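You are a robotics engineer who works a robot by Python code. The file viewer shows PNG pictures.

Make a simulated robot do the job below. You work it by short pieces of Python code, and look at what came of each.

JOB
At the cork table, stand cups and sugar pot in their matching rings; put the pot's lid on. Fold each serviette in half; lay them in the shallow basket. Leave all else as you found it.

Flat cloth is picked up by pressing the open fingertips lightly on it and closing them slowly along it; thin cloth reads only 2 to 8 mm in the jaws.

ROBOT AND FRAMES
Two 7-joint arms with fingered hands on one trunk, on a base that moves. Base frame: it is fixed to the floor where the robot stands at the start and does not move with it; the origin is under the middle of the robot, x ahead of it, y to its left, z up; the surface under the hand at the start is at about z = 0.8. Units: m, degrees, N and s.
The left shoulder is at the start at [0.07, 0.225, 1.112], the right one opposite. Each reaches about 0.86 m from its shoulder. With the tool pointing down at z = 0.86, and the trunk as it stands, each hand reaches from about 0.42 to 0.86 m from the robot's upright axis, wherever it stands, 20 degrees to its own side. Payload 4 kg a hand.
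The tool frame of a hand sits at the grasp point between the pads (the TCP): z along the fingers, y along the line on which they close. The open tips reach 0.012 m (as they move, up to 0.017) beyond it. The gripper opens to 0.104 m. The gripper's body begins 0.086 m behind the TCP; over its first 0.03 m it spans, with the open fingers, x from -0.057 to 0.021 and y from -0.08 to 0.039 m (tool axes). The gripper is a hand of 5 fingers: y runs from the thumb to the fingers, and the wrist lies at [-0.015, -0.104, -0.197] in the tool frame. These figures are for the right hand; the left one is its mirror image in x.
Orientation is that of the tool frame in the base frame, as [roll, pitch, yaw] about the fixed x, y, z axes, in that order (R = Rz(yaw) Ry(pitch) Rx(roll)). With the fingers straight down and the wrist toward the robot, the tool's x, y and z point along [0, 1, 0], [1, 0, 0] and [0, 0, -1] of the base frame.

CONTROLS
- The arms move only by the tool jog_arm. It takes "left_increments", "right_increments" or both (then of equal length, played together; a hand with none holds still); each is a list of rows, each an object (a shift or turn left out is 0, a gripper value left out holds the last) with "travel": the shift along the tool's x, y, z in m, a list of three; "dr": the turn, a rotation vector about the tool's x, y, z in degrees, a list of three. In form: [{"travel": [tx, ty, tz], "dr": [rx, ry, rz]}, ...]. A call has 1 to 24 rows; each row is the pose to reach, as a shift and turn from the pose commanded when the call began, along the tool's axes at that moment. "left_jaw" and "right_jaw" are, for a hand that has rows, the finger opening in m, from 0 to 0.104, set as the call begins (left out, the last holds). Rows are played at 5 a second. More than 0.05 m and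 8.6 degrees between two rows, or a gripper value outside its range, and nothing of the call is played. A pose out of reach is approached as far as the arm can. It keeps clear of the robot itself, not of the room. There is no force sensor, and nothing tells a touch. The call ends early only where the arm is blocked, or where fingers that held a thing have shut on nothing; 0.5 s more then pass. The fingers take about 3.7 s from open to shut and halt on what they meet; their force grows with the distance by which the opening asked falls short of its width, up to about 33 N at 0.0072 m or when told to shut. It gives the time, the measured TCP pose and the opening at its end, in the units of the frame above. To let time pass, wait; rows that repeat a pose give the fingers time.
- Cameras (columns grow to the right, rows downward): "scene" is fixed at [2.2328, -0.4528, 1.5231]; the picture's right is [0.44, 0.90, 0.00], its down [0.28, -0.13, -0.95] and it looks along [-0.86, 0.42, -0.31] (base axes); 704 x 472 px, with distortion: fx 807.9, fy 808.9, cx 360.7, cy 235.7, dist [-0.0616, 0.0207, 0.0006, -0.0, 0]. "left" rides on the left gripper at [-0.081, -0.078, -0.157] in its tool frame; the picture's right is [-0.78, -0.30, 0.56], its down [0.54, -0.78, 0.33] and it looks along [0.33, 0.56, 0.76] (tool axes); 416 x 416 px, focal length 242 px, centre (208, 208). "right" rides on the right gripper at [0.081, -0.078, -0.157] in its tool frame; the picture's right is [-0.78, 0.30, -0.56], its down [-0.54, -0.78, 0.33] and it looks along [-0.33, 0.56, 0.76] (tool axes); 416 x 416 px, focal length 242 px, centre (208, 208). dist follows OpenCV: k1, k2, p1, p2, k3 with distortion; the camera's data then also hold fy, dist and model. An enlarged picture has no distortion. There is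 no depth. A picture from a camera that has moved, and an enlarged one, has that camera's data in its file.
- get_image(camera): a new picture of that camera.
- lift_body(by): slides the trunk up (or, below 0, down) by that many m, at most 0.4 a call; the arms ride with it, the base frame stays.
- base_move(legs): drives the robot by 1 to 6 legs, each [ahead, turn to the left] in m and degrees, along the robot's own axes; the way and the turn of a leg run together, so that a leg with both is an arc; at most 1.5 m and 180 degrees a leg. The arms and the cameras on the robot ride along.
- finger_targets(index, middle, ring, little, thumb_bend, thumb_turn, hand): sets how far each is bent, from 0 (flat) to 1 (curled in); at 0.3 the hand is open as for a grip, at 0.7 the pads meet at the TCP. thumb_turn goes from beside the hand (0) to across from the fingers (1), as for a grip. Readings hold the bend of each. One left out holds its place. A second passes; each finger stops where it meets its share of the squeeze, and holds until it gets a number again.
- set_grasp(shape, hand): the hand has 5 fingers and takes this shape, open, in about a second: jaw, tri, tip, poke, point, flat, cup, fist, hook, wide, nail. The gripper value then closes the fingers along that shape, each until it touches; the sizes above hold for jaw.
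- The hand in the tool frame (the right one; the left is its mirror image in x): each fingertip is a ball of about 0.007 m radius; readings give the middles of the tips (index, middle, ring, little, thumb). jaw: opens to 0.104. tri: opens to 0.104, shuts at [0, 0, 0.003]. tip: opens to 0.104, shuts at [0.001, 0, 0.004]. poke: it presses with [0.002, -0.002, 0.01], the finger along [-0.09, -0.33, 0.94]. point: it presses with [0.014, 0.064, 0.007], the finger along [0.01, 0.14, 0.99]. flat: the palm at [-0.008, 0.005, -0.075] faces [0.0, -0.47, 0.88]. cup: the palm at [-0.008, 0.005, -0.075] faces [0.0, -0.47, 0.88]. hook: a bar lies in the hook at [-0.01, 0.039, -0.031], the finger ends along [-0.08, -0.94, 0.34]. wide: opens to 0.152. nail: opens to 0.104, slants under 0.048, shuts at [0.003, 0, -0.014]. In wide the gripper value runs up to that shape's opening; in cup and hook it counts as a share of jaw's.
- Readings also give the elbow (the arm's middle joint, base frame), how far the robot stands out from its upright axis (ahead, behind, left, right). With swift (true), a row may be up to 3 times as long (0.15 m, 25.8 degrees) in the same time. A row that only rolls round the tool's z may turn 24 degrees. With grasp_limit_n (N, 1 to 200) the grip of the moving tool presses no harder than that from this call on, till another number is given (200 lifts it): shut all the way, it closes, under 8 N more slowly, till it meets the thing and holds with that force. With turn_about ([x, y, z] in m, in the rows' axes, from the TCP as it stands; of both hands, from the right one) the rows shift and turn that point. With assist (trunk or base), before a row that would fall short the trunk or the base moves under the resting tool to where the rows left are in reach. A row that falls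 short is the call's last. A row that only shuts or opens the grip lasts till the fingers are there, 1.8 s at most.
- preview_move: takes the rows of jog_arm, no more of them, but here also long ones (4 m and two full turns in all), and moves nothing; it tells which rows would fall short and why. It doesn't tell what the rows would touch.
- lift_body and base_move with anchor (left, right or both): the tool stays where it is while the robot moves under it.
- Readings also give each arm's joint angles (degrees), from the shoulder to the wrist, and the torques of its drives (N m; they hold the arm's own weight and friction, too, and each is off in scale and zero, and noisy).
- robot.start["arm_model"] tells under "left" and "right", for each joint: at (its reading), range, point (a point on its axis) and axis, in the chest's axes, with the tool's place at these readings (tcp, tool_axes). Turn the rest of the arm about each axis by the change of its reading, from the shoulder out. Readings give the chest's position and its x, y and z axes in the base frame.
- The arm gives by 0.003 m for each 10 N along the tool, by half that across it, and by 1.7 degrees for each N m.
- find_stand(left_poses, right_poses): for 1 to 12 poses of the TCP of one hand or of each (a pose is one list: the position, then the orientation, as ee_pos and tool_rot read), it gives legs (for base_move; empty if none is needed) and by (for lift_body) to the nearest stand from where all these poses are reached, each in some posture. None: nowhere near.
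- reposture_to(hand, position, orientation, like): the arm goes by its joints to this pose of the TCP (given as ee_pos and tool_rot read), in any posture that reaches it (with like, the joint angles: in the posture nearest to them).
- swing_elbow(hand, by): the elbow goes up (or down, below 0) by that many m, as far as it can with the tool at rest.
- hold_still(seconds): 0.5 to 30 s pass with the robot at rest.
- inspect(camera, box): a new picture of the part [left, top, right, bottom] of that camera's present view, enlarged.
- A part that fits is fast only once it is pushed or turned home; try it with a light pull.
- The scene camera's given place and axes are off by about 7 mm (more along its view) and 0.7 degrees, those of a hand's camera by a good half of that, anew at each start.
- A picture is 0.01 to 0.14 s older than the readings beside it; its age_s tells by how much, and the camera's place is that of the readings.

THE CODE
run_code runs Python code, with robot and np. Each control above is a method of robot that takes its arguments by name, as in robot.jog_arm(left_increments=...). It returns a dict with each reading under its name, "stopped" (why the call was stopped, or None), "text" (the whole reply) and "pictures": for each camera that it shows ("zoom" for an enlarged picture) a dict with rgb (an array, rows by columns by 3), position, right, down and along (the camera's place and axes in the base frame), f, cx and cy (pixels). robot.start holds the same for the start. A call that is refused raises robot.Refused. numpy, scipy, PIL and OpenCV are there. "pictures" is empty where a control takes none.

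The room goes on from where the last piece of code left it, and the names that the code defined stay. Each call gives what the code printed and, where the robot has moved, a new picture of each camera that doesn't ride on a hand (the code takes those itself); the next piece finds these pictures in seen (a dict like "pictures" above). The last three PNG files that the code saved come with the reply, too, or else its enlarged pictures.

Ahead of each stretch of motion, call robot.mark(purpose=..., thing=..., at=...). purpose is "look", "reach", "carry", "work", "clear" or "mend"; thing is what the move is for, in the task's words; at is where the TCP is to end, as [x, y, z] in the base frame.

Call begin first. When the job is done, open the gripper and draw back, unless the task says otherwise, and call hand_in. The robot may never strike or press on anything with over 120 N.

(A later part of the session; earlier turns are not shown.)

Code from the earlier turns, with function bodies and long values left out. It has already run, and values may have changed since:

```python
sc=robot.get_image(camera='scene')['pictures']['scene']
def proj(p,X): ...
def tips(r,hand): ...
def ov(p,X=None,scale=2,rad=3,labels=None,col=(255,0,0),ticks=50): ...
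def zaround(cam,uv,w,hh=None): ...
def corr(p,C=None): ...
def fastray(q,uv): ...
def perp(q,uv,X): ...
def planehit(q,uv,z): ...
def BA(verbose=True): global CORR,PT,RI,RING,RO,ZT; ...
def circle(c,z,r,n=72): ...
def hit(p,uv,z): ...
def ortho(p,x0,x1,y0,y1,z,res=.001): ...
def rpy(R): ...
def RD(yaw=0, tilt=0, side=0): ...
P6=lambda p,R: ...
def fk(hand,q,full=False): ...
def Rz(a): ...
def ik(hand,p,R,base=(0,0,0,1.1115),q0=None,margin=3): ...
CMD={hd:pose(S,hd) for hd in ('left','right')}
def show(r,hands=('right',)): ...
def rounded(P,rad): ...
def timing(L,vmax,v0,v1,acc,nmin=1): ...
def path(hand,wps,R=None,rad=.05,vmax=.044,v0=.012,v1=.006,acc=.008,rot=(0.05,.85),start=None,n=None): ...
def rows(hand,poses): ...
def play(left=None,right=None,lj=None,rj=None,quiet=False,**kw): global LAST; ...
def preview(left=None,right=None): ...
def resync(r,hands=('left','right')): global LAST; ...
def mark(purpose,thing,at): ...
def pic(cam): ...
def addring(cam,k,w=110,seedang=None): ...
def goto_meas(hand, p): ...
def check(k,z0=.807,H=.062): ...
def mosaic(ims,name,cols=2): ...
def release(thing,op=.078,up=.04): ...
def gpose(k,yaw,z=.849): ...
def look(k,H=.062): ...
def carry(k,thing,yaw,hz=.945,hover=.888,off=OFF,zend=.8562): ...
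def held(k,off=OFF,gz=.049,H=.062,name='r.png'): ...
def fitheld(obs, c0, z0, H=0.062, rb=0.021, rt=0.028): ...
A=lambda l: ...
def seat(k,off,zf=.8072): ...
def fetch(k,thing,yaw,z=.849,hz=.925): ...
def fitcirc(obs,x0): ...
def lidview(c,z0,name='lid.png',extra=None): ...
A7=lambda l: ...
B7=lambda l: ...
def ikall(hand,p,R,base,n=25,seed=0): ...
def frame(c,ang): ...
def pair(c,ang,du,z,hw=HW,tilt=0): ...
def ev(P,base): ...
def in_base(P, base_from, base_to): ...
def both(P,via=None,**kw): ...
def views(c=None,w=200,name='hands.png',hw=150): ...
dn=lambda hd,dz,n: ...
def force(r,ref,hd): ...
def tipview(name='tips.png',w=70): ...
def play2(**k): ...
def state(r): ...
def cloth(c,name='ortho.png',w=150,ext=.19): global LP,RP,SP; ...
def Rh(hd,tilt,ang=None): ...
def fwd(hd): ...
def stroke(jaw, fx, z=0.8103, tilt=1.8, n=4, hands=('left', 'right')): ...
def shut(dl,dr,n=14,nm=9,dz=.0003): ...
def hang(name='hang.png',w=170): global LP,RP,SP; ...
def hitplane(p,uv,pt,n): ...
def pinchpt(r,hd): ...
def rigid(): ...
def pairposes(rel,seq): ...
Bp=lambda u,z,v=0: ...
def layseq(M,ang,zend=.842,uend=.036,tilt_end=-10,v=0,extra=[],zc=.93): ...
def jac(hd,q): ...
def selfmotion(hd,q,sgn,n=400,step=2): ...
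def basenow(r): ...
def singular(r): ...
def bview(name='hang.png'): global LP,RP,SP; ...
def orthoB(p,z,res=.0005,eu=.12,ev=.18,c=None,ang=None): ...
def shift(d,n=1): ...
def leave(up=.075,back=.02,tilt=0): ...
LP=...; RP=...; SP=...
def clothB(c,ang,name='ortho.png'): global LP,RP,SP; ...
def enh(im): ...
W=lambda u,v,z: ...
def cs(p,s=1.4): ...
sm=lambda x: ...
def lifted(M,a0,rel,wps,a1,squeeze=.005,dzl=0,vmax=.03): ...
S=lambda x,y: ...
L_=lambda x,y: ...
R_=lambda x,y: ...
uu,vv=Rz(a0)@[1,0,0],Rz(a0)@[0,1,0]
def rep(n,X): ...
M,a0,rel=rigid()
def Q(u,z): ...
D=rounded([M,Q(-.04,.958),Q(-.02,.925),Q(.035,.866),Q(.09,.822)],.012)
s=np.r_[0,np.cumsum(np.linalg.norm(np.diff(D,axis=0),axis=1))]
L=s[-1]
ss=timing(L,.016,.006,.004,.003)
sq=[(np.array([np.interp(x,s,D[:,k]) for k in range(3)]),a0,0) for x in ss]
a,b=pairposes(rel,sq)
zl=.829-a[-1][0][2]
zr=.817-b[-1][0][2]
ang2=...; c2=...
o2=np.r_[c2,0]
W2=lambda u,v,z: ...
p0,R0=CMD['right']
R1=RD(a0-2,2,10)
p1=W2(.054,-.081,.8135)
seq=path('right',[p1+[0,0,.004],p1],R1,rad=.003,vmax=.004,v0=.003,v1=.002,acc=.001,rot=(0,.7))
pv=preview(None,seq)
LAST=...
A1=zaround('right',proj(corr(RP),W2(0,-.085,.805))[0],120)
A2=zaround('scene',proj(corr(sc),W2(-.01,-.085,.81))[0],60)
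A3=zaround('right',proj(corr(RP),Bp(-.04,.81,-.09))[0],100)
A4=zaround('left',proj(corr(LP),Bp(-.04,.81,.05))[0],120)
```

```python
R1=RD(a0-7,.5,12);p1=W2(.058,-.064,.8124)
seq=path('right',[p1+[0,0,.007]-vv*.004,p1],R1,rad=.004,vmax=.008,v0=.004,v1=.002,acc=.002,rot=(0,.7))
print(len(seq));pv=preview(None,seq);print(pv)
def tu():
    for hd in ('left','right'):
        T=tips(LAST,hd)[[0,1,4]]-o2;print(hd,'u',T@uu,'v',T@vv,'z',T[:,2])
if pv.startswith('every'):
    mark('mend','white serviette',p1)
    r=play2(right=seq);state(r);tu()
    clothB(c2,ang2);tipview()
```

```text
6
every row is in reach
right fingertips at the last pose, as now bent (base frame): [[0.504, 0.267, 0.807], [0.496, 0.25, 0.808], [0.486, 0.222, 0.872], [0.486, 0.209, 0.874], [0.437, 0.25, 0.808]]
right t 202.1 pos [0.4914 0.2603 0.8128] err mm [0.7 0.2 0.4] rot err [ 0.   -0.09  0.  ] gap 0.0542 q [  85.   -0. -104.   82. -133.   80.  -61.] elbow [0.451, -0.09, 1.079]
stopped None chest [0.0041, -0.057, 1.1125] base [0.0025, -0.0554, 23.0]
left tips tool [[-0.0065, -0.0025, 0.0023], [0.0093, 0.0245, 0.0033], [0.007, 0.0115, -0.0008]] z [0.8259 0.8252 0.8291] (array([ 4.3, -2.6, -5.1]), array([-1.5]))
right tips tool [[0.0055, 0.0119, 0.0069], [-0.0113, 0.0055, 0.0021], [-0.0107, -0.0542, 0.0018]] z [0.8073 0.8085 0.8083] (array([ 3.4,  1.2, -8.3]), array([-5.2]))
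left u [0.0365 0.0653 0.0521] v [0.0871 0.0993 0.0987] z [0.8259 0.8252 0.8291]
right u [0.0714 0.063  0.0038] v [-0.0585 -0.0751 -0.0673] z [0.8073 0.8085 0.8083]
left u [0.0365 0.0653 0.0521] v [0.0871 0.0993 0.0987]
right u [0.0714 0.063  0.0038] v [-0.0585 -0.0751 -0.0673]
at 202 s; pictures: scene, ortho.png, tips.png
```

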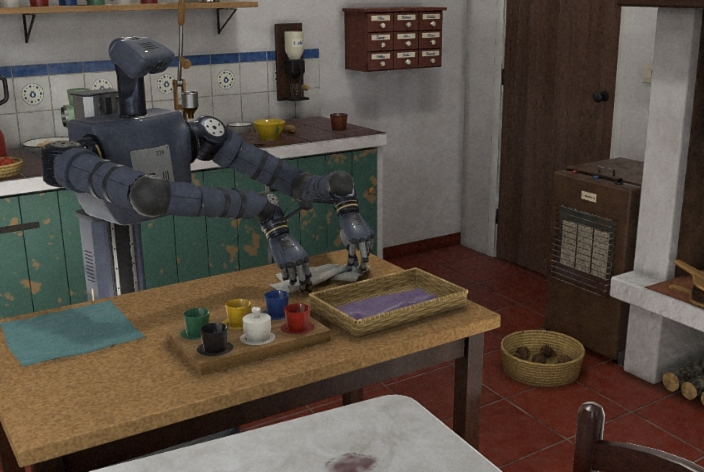

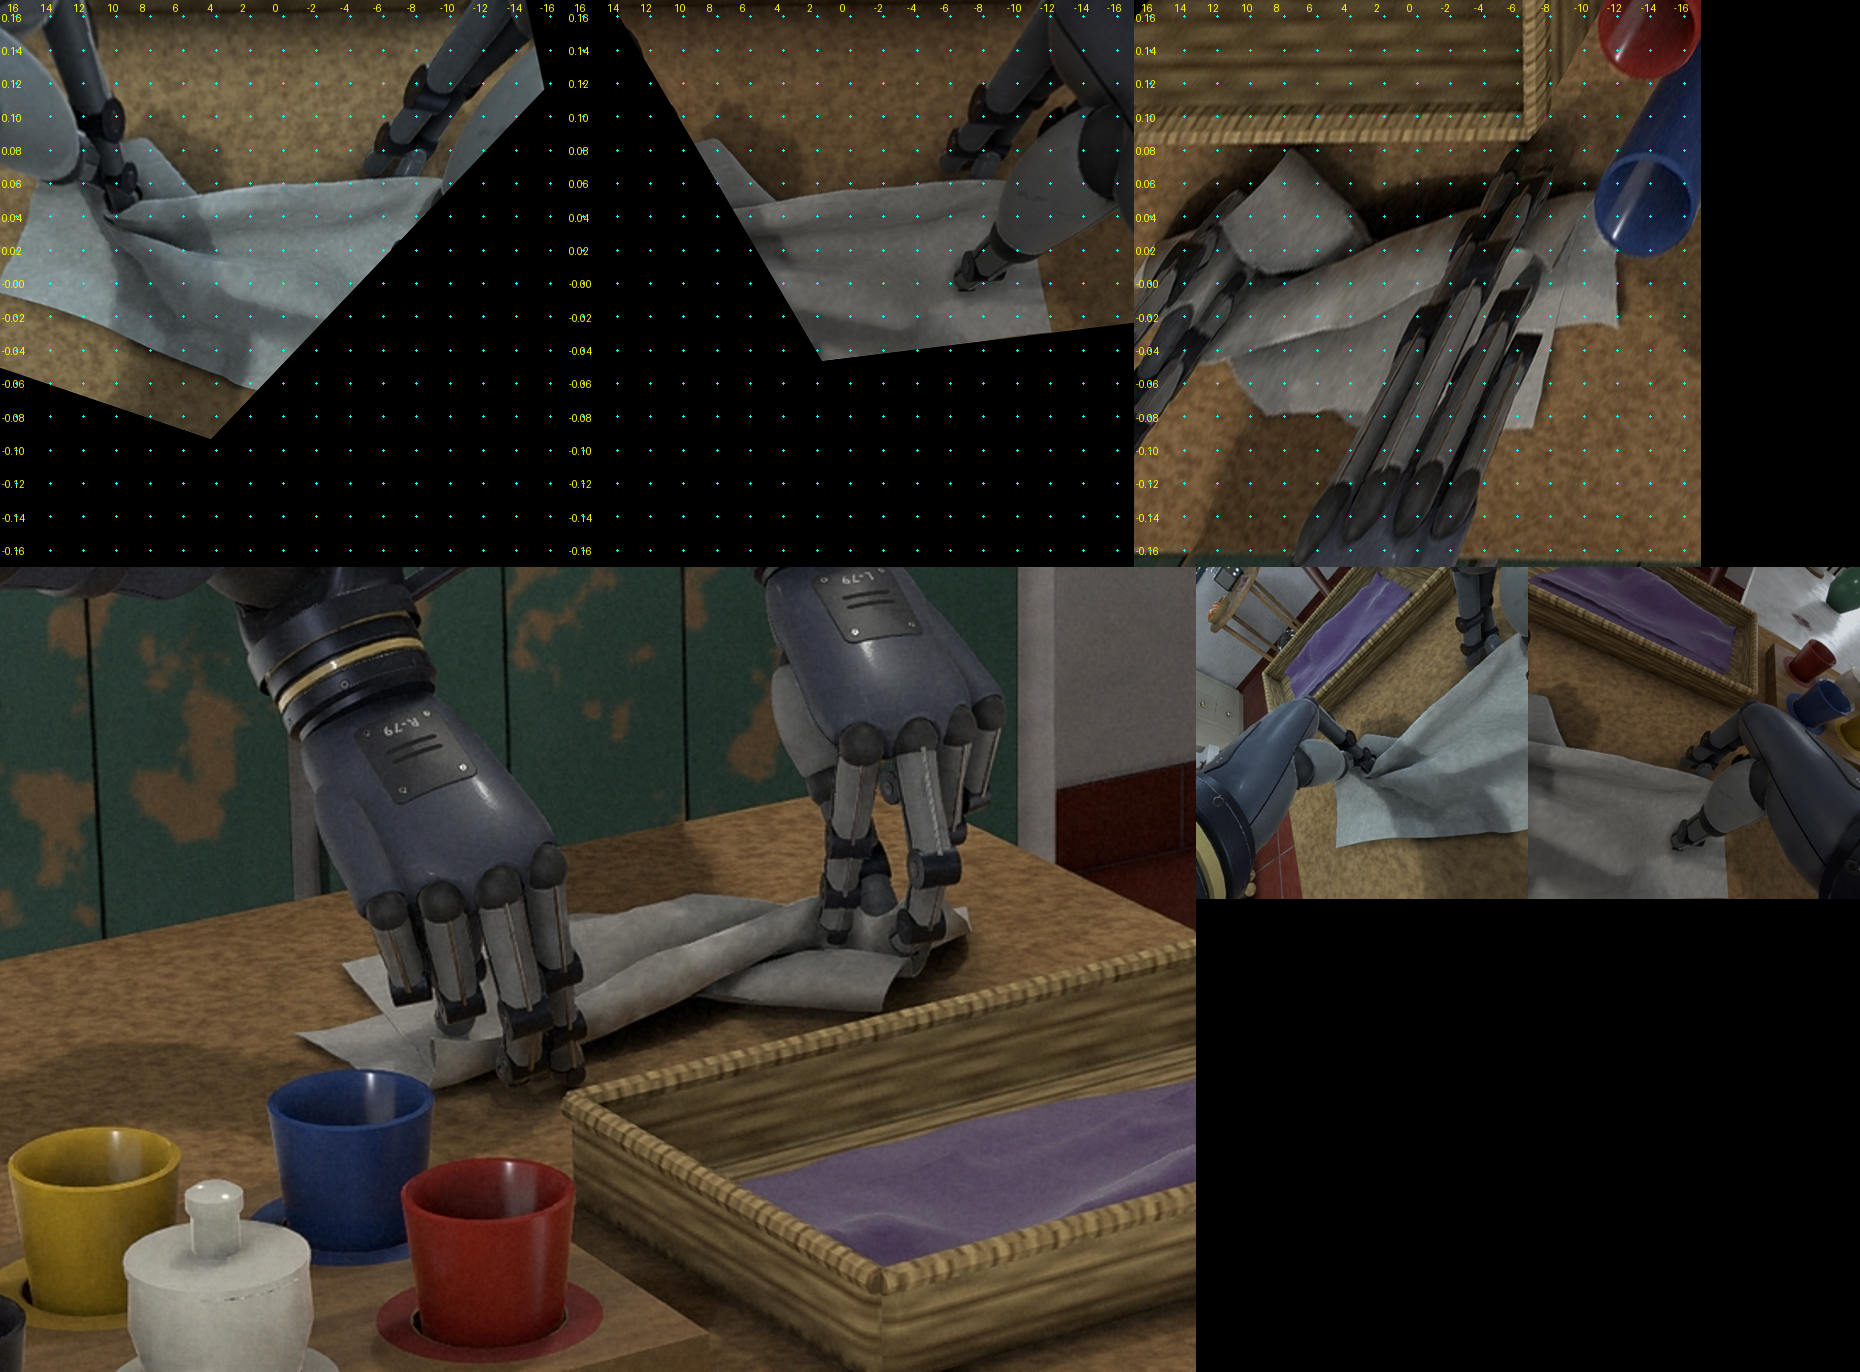

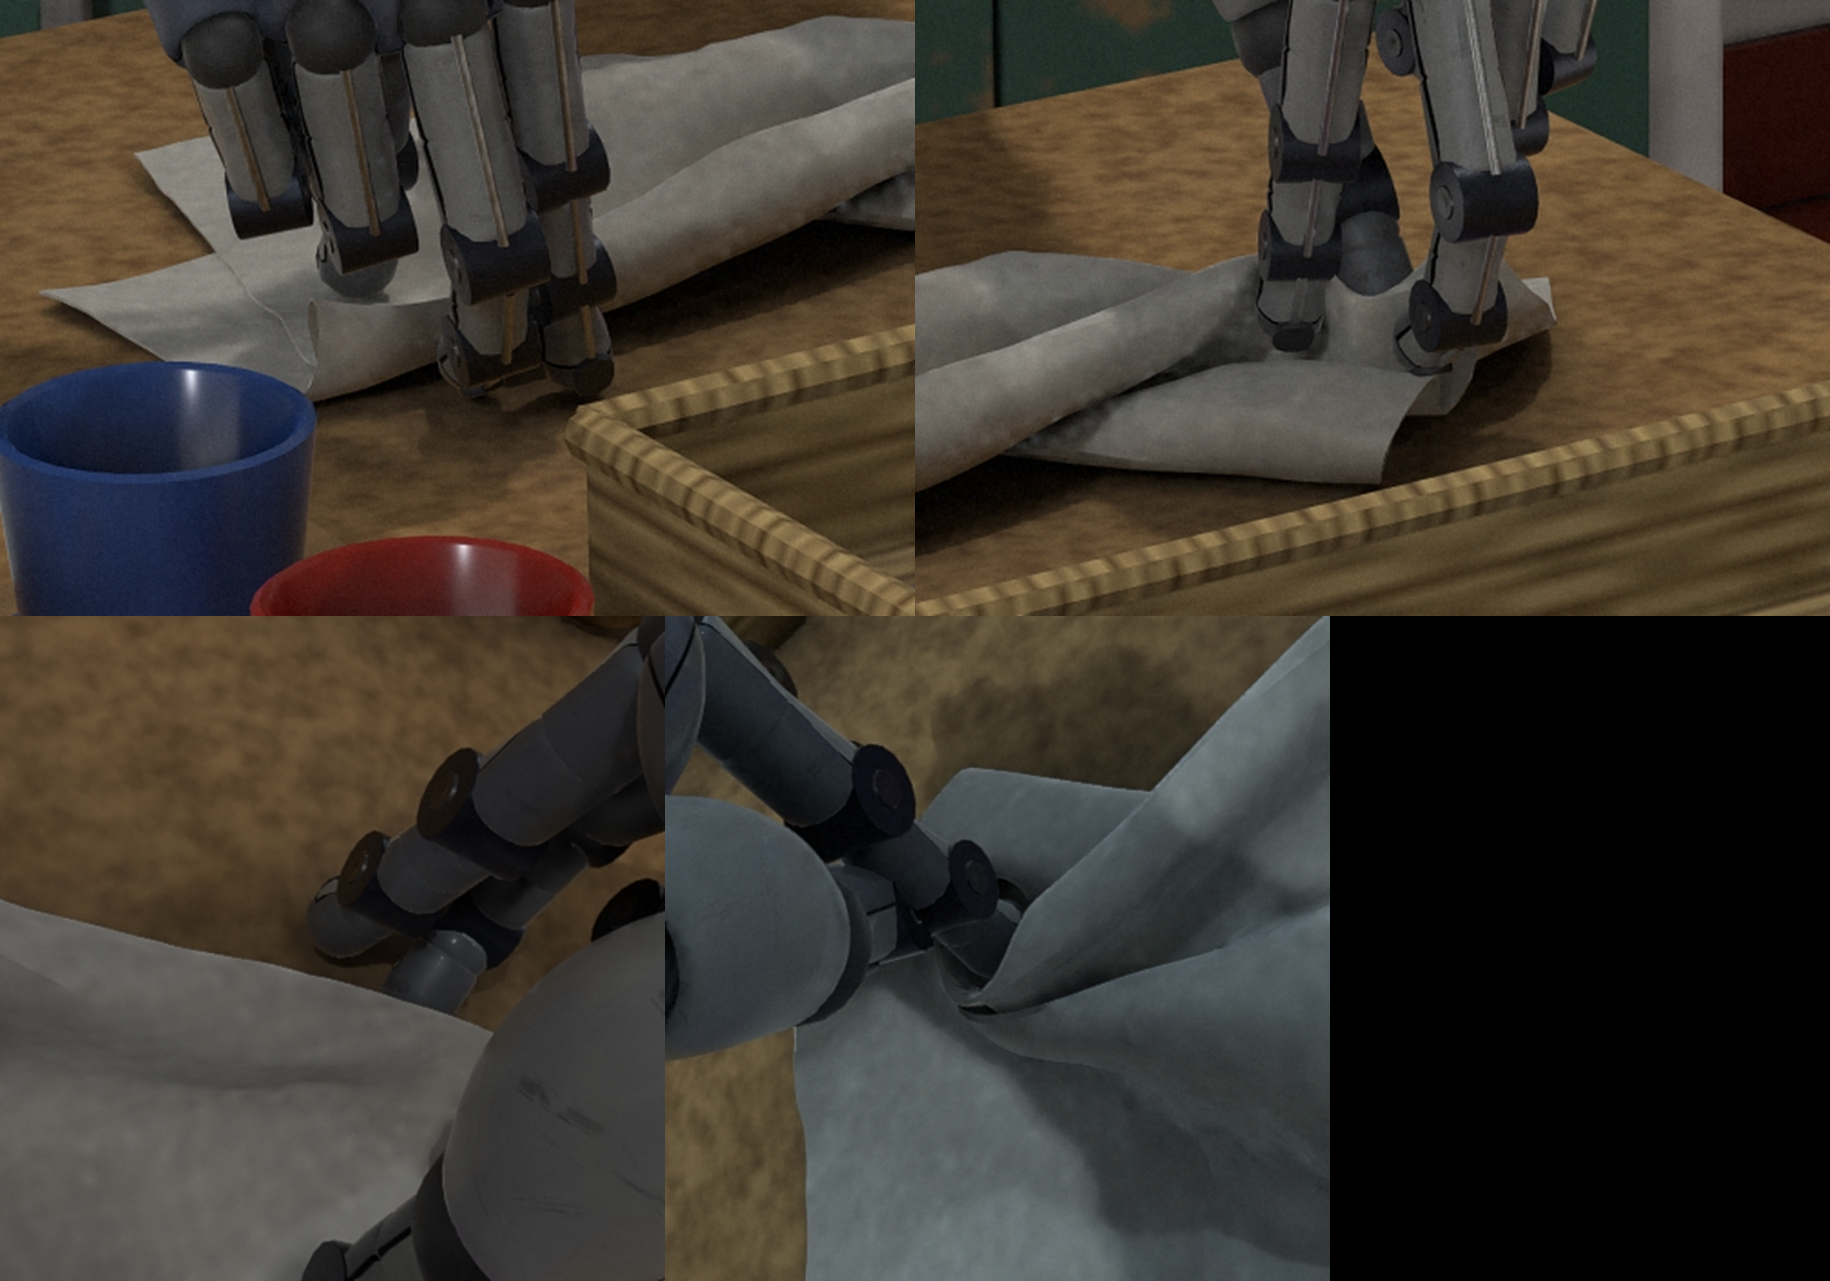

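```python
r=robot.finger_targets(index=.70,thumb_bend=.46,hand='right');LAST=r
print(r['right_bend'],r['right_fingertips']);state(r);tu()
def rv(name='z.png'):
    global LP,RP,SP
    LP=pic('left');RP=pic('right');SP=zaround('scene',proj(corr(sc),W2(0.02,-.03,.81))[0],130)
    mosaic([orthoB(p,.804,.0006,.14,.17,c2,ang2) for p in (LP,RP,SP)]+[ov(SP,scale=1.7),ov(RP,scale=1.5)],name,3)
rv()
```

```text
[0.69, 0.71, 1.0, 1.0, 0.49, 1.0] [[0.006, 0.0064, 0.0039], [-0.0113, 0.0055, 0.0021], [-0.0251, -0.0051, -0.066], [-0.0367, -0.0054, -0.071], [-0.0067, -0.0395, 0.0036]]
left tips tool [[-0.0065, -0.0025, 0.0023], [0.0093, 0.0245, 0.0033], [0.007, 0.0115, -0.0008]] z [0.826  0.8253 0.8292] (array([ 4.4, -2.6, -5.2]), array([-1.5]))
right tips tool [[0.006, 0.0064, 0.0039], [-0.0113, 0.0055, 0.0021], [-0.0067, -0.0395, 0.0036]] z [0.8106 0.8088 0.8079] (array([ 2.6,  2. , -8.5]), array([-5.8]))
left u [0.0365 0.0653 0.0521] v [0.0869 0.0991 0.0985] z [0.826  0.8253 0.8292]
right u [0.0655 0.0625 0.0184] v [-0.0582 -0.0753 -0.0652] z [0.8106 0.8088 0.8079]
at 203 s; pictures: scene, z.png
```

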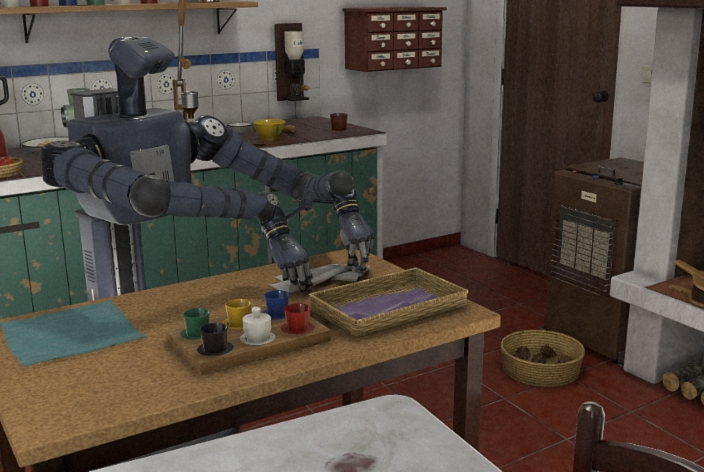

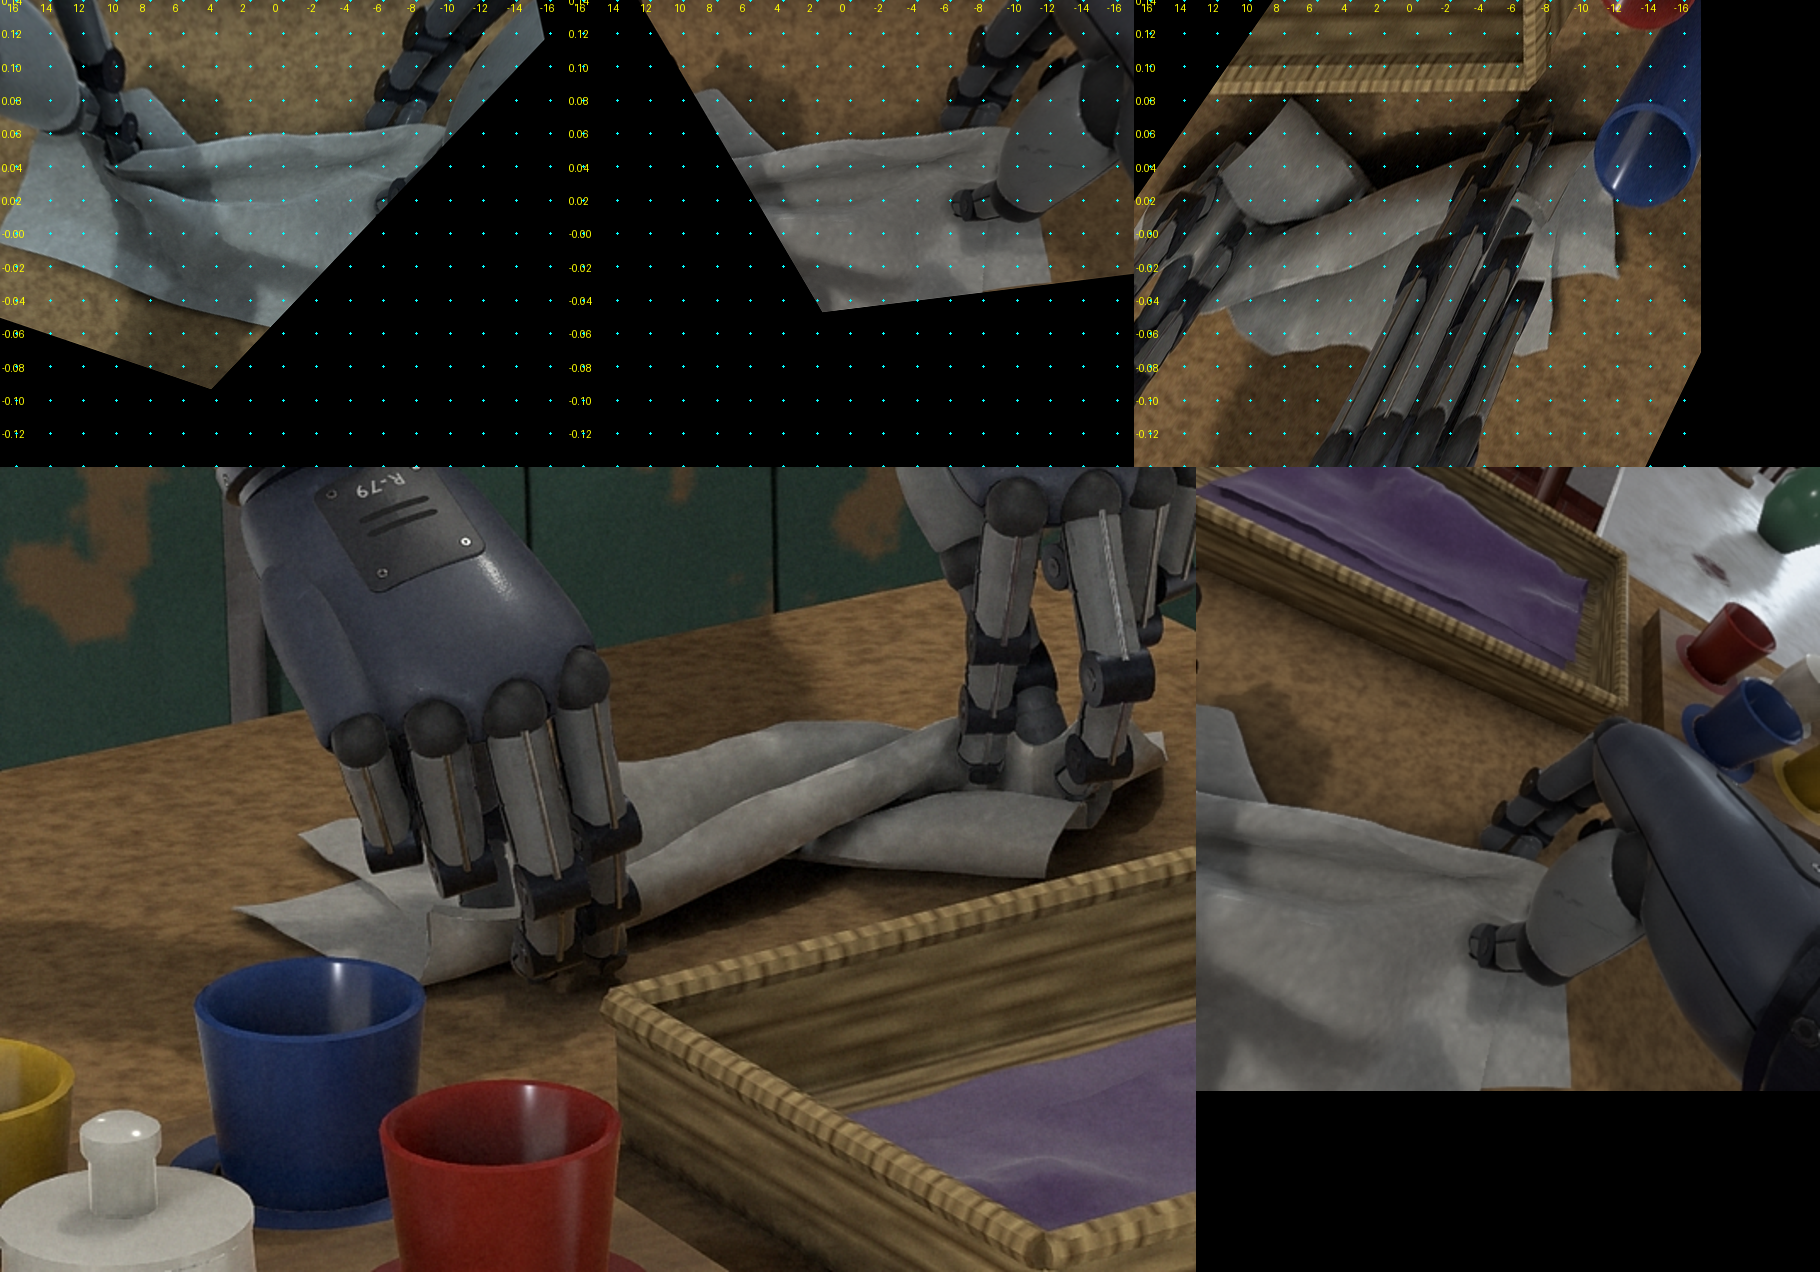

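```python
p0,R0=CMD['right']
d=uu*.007-vv*.015
r=play2(right=[(p0+d*s,R0) for s in (.15,.4,.65,.88,1)])
r=robot.finger_targets(thumb_bend=.58,hand='right');LAST=r
print(r['right_bend'],r['right_fingertips']);state(r);tu();rv()
```

```text
right t 204.7 pos [0.4999 0.2467 0.8131] err mm [0.4 0.6 0.7] rot err [-0.1   0.01  0.02] gap 0.0323 q [  85.    2. -104.   84. -133.   79.  -61.] elbow [0.457, -0.103, 1.081]
stopped None chest [0.0041, -0.057, 1.1125] base [0.0025, -0.0554, 23.0]
[0.7, 0.71, 1.0, 1.0, 0.58, 1.0] [[0.006, 0.0064, 0.0039], [-0.0113, 0.0055, 0.0021], [-0.0251, -0.0051, -0.066], [-0.0367, -0.0054, -0.071], [-0.0053, -0.0253, 0.0031]]
left tips tool [[-0.0065, -0.0025, 0.0023], [0.0093, 0.0245, 0.0033], [0.007, 0.0115, -0.0008]] z [0.826  0.8253 0.8292] (array([ 4.4, -3.1, -5.4]), array([-1.5]))
right tips tool [[0.006, 0.0064, 0.0039], [-0.0113, 0.0055, 0.0021], [-0.0053, -0.0253, 0.0031]] z [0.8109 0.809  0.809 ] (array([ 3.4,  1.9, -8. ]), array([-4.8]))
left u [0.0365 0.0653 0.0521] v [0.0869 0.0991 0.0985] z [0.826  0.8253 0.8292]
right u [0.0727 0.0697 0.0398] v [-0.0727 -0.0897 -0.0799] z [0.8109 0.809  0.809 ]
at 206 s; pictures: scene, z.png
```

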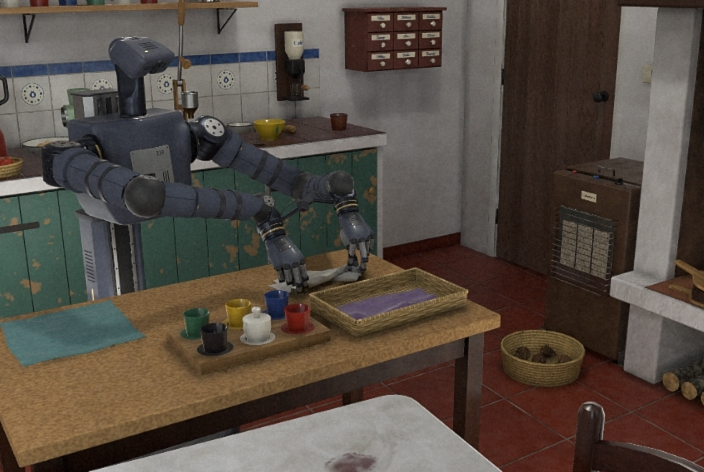

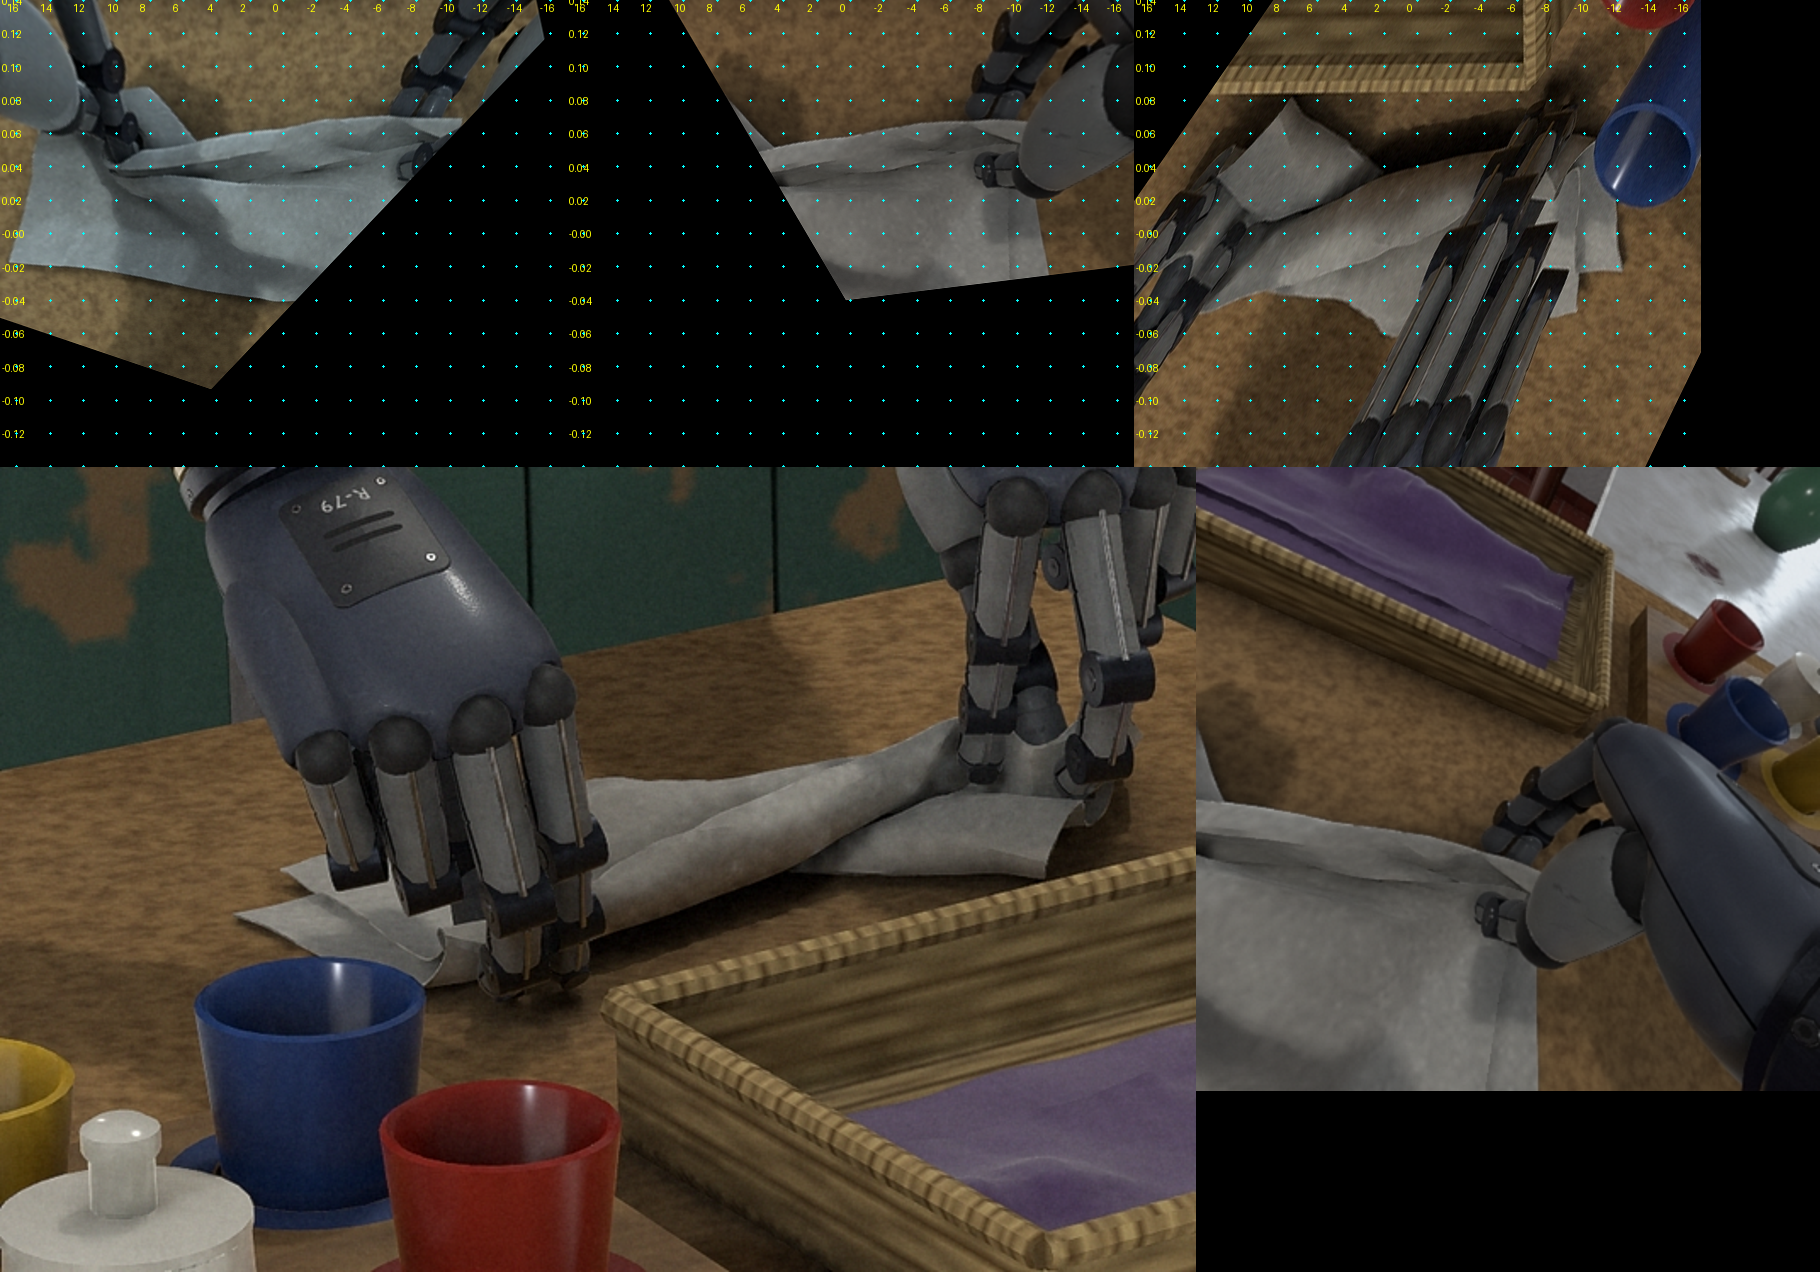

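```python
A1=zaround('right',proj(corr(RP),W2(.05,-.06,.812))[0],120)
A2=zaround('scene',proj(corr(sc),W2(.03,-.09,.815))[0],50)
A3=zaround('left',proj(corr(LP),W2(.05,-.05,.812))[0],110)
A4=zaround('left',proj(corr(LP),W2(.04,.06,.82))[0],150)
mosaic([cs(A1,2),cs(A2,1.4),cs(A3,2),cs(A4,2)],'z.png')
```

```text
at 206 s; pictures: z.png
```

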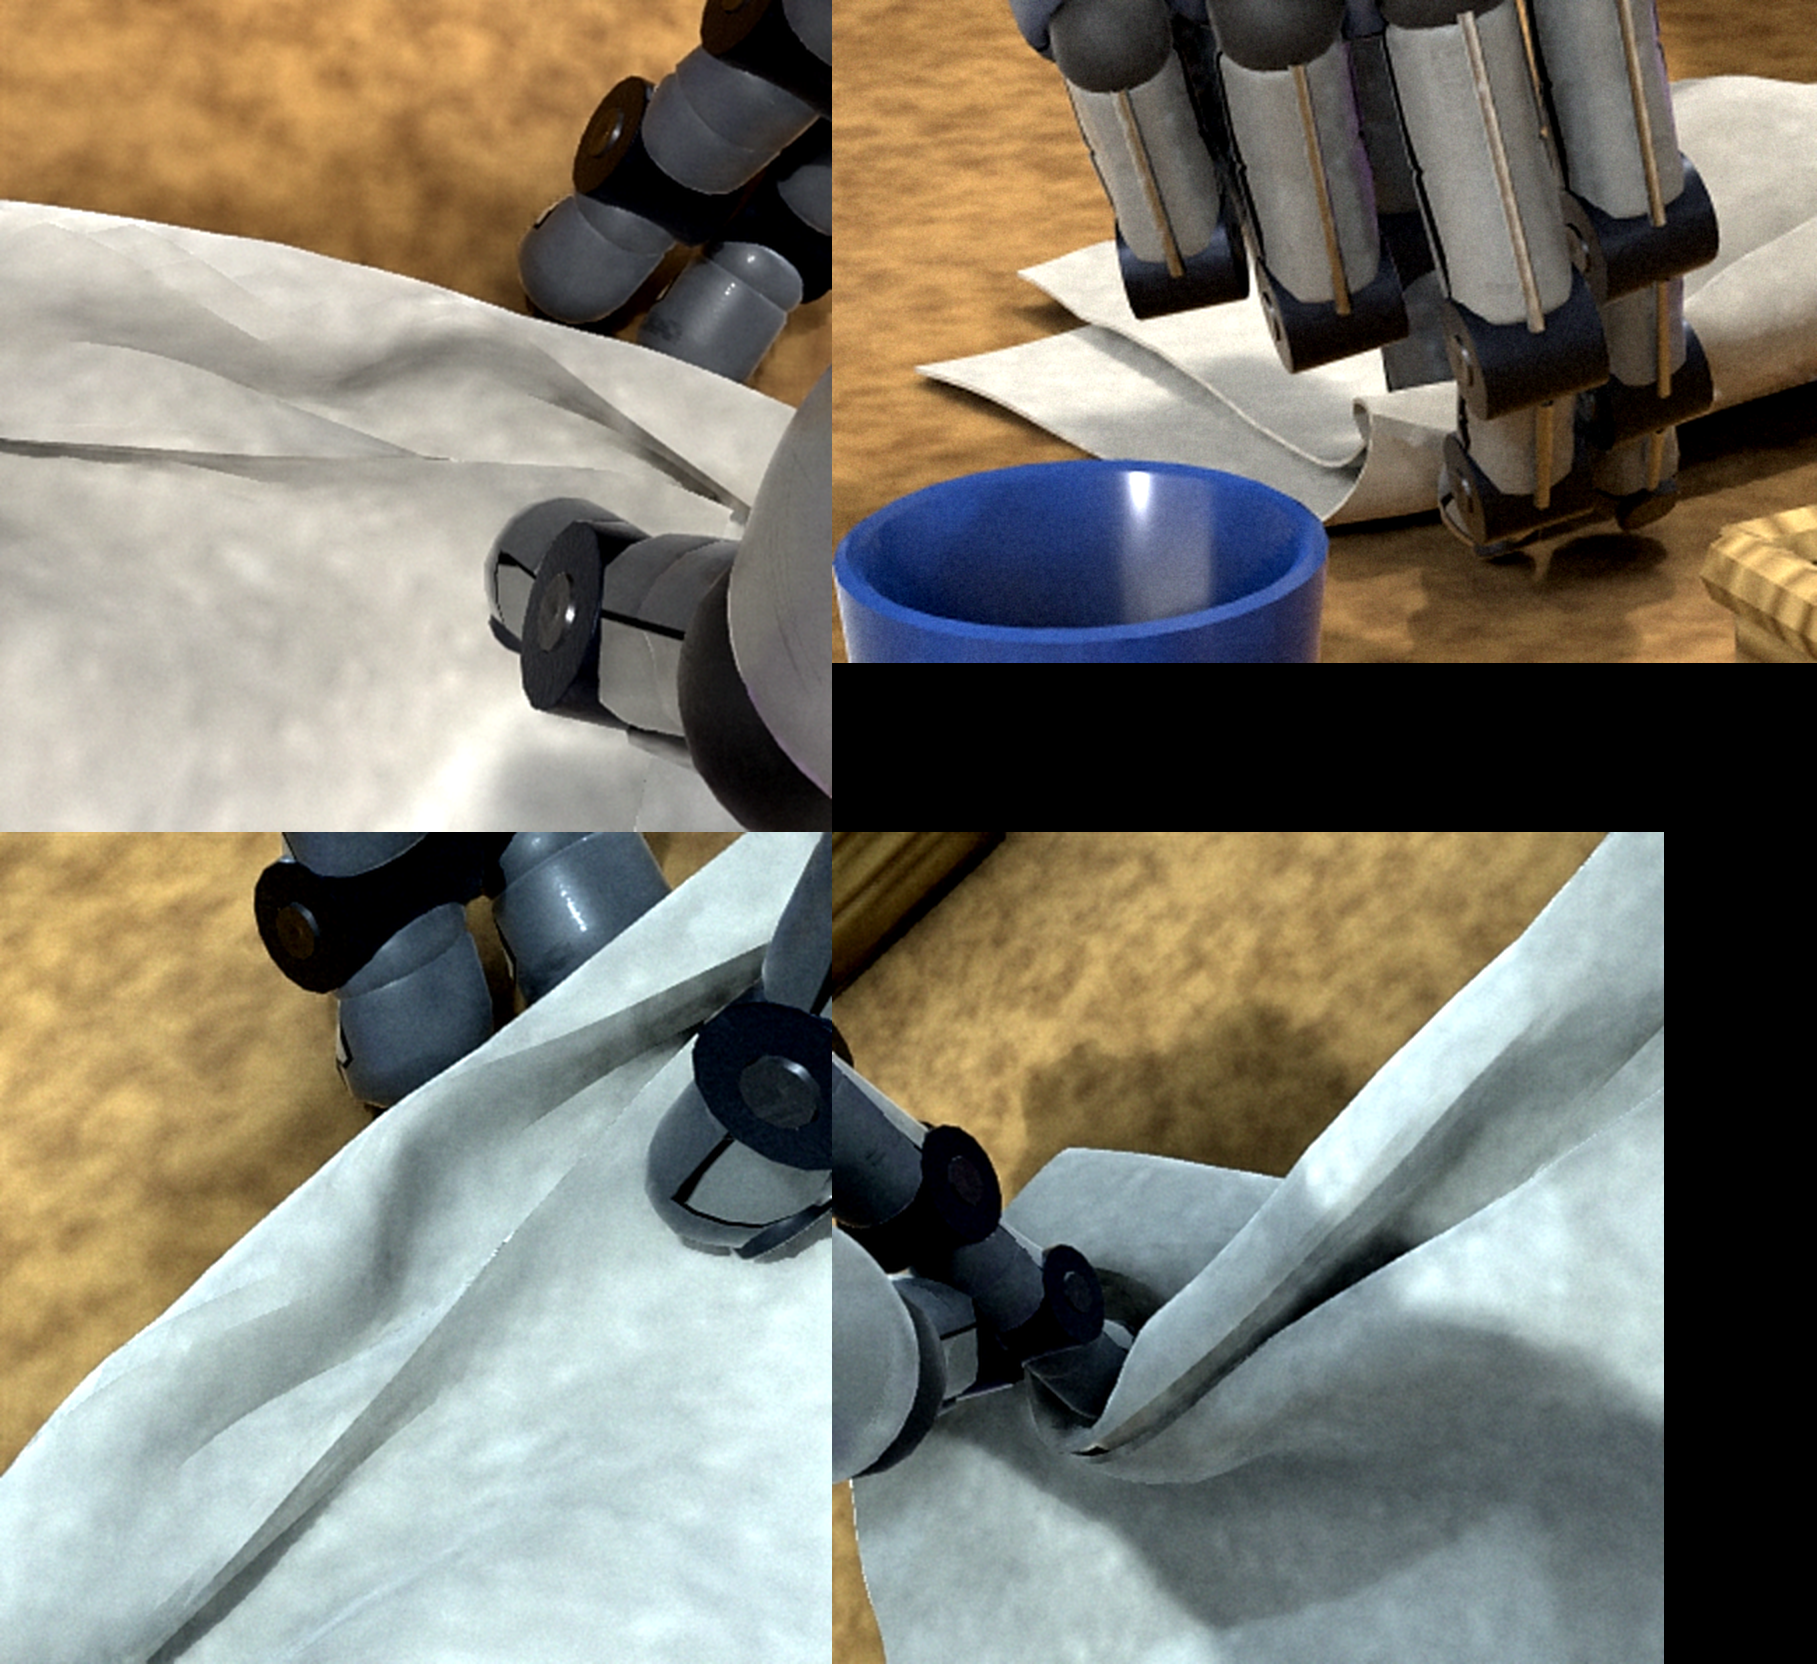

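```python
mark('reach','white serviette',CMD['right'][0])
r=robot.finger_targets(thumb_bend=.8,index=.73,middle=.73,hand='right');LAST=r
print(r['right_bend'],r['right_fingertips'],r['right_finger_gap']);state(r);tu();rv();tipview()
```

```text
[0.71, 0.71, 1.0, 1.0, 0.69, 1.0] [[0.008, 0.0068, 0.0033], [-0.0108, 0.0053, 0.0006], [-0.0251, -0.0051, -0.066], [-0.0367, -0.0054, -0.071], [-0.0009, -0.0076, 0.0025]] 0.0015
left tips tool [[-0.0065, -0.0025, 0.0023], [0.0093, 0.0245, 0.0033], [0.007, 0.0115, -0.0008]] z [0.8259 0.8252 0.8291] (array([ 4.4, -3.3, -5.4]), array([-1.4]))
right tips tool [[0.008, 0.0068, 0.0033], [-0.0108, 0.0053, 0.0006], [-0.0009, -0.0076, 0.0025]] z [0.8116 0.8103 0.8104] (array([ 2.1,  2.2, -8.5]), array([-6.2]))
left u [0.0366 0.0654 0.0522] v [0.0868 0.099  0.0984] z [0.8259 0.8252 0.8291]
right u [0.0733 0.0695 0.0579] v [-0.0708 -0.0894 -0.0779] z [0.8116 0.8103 0.8104]
at 207 s; pictures: scene, z.png, tips.png
```

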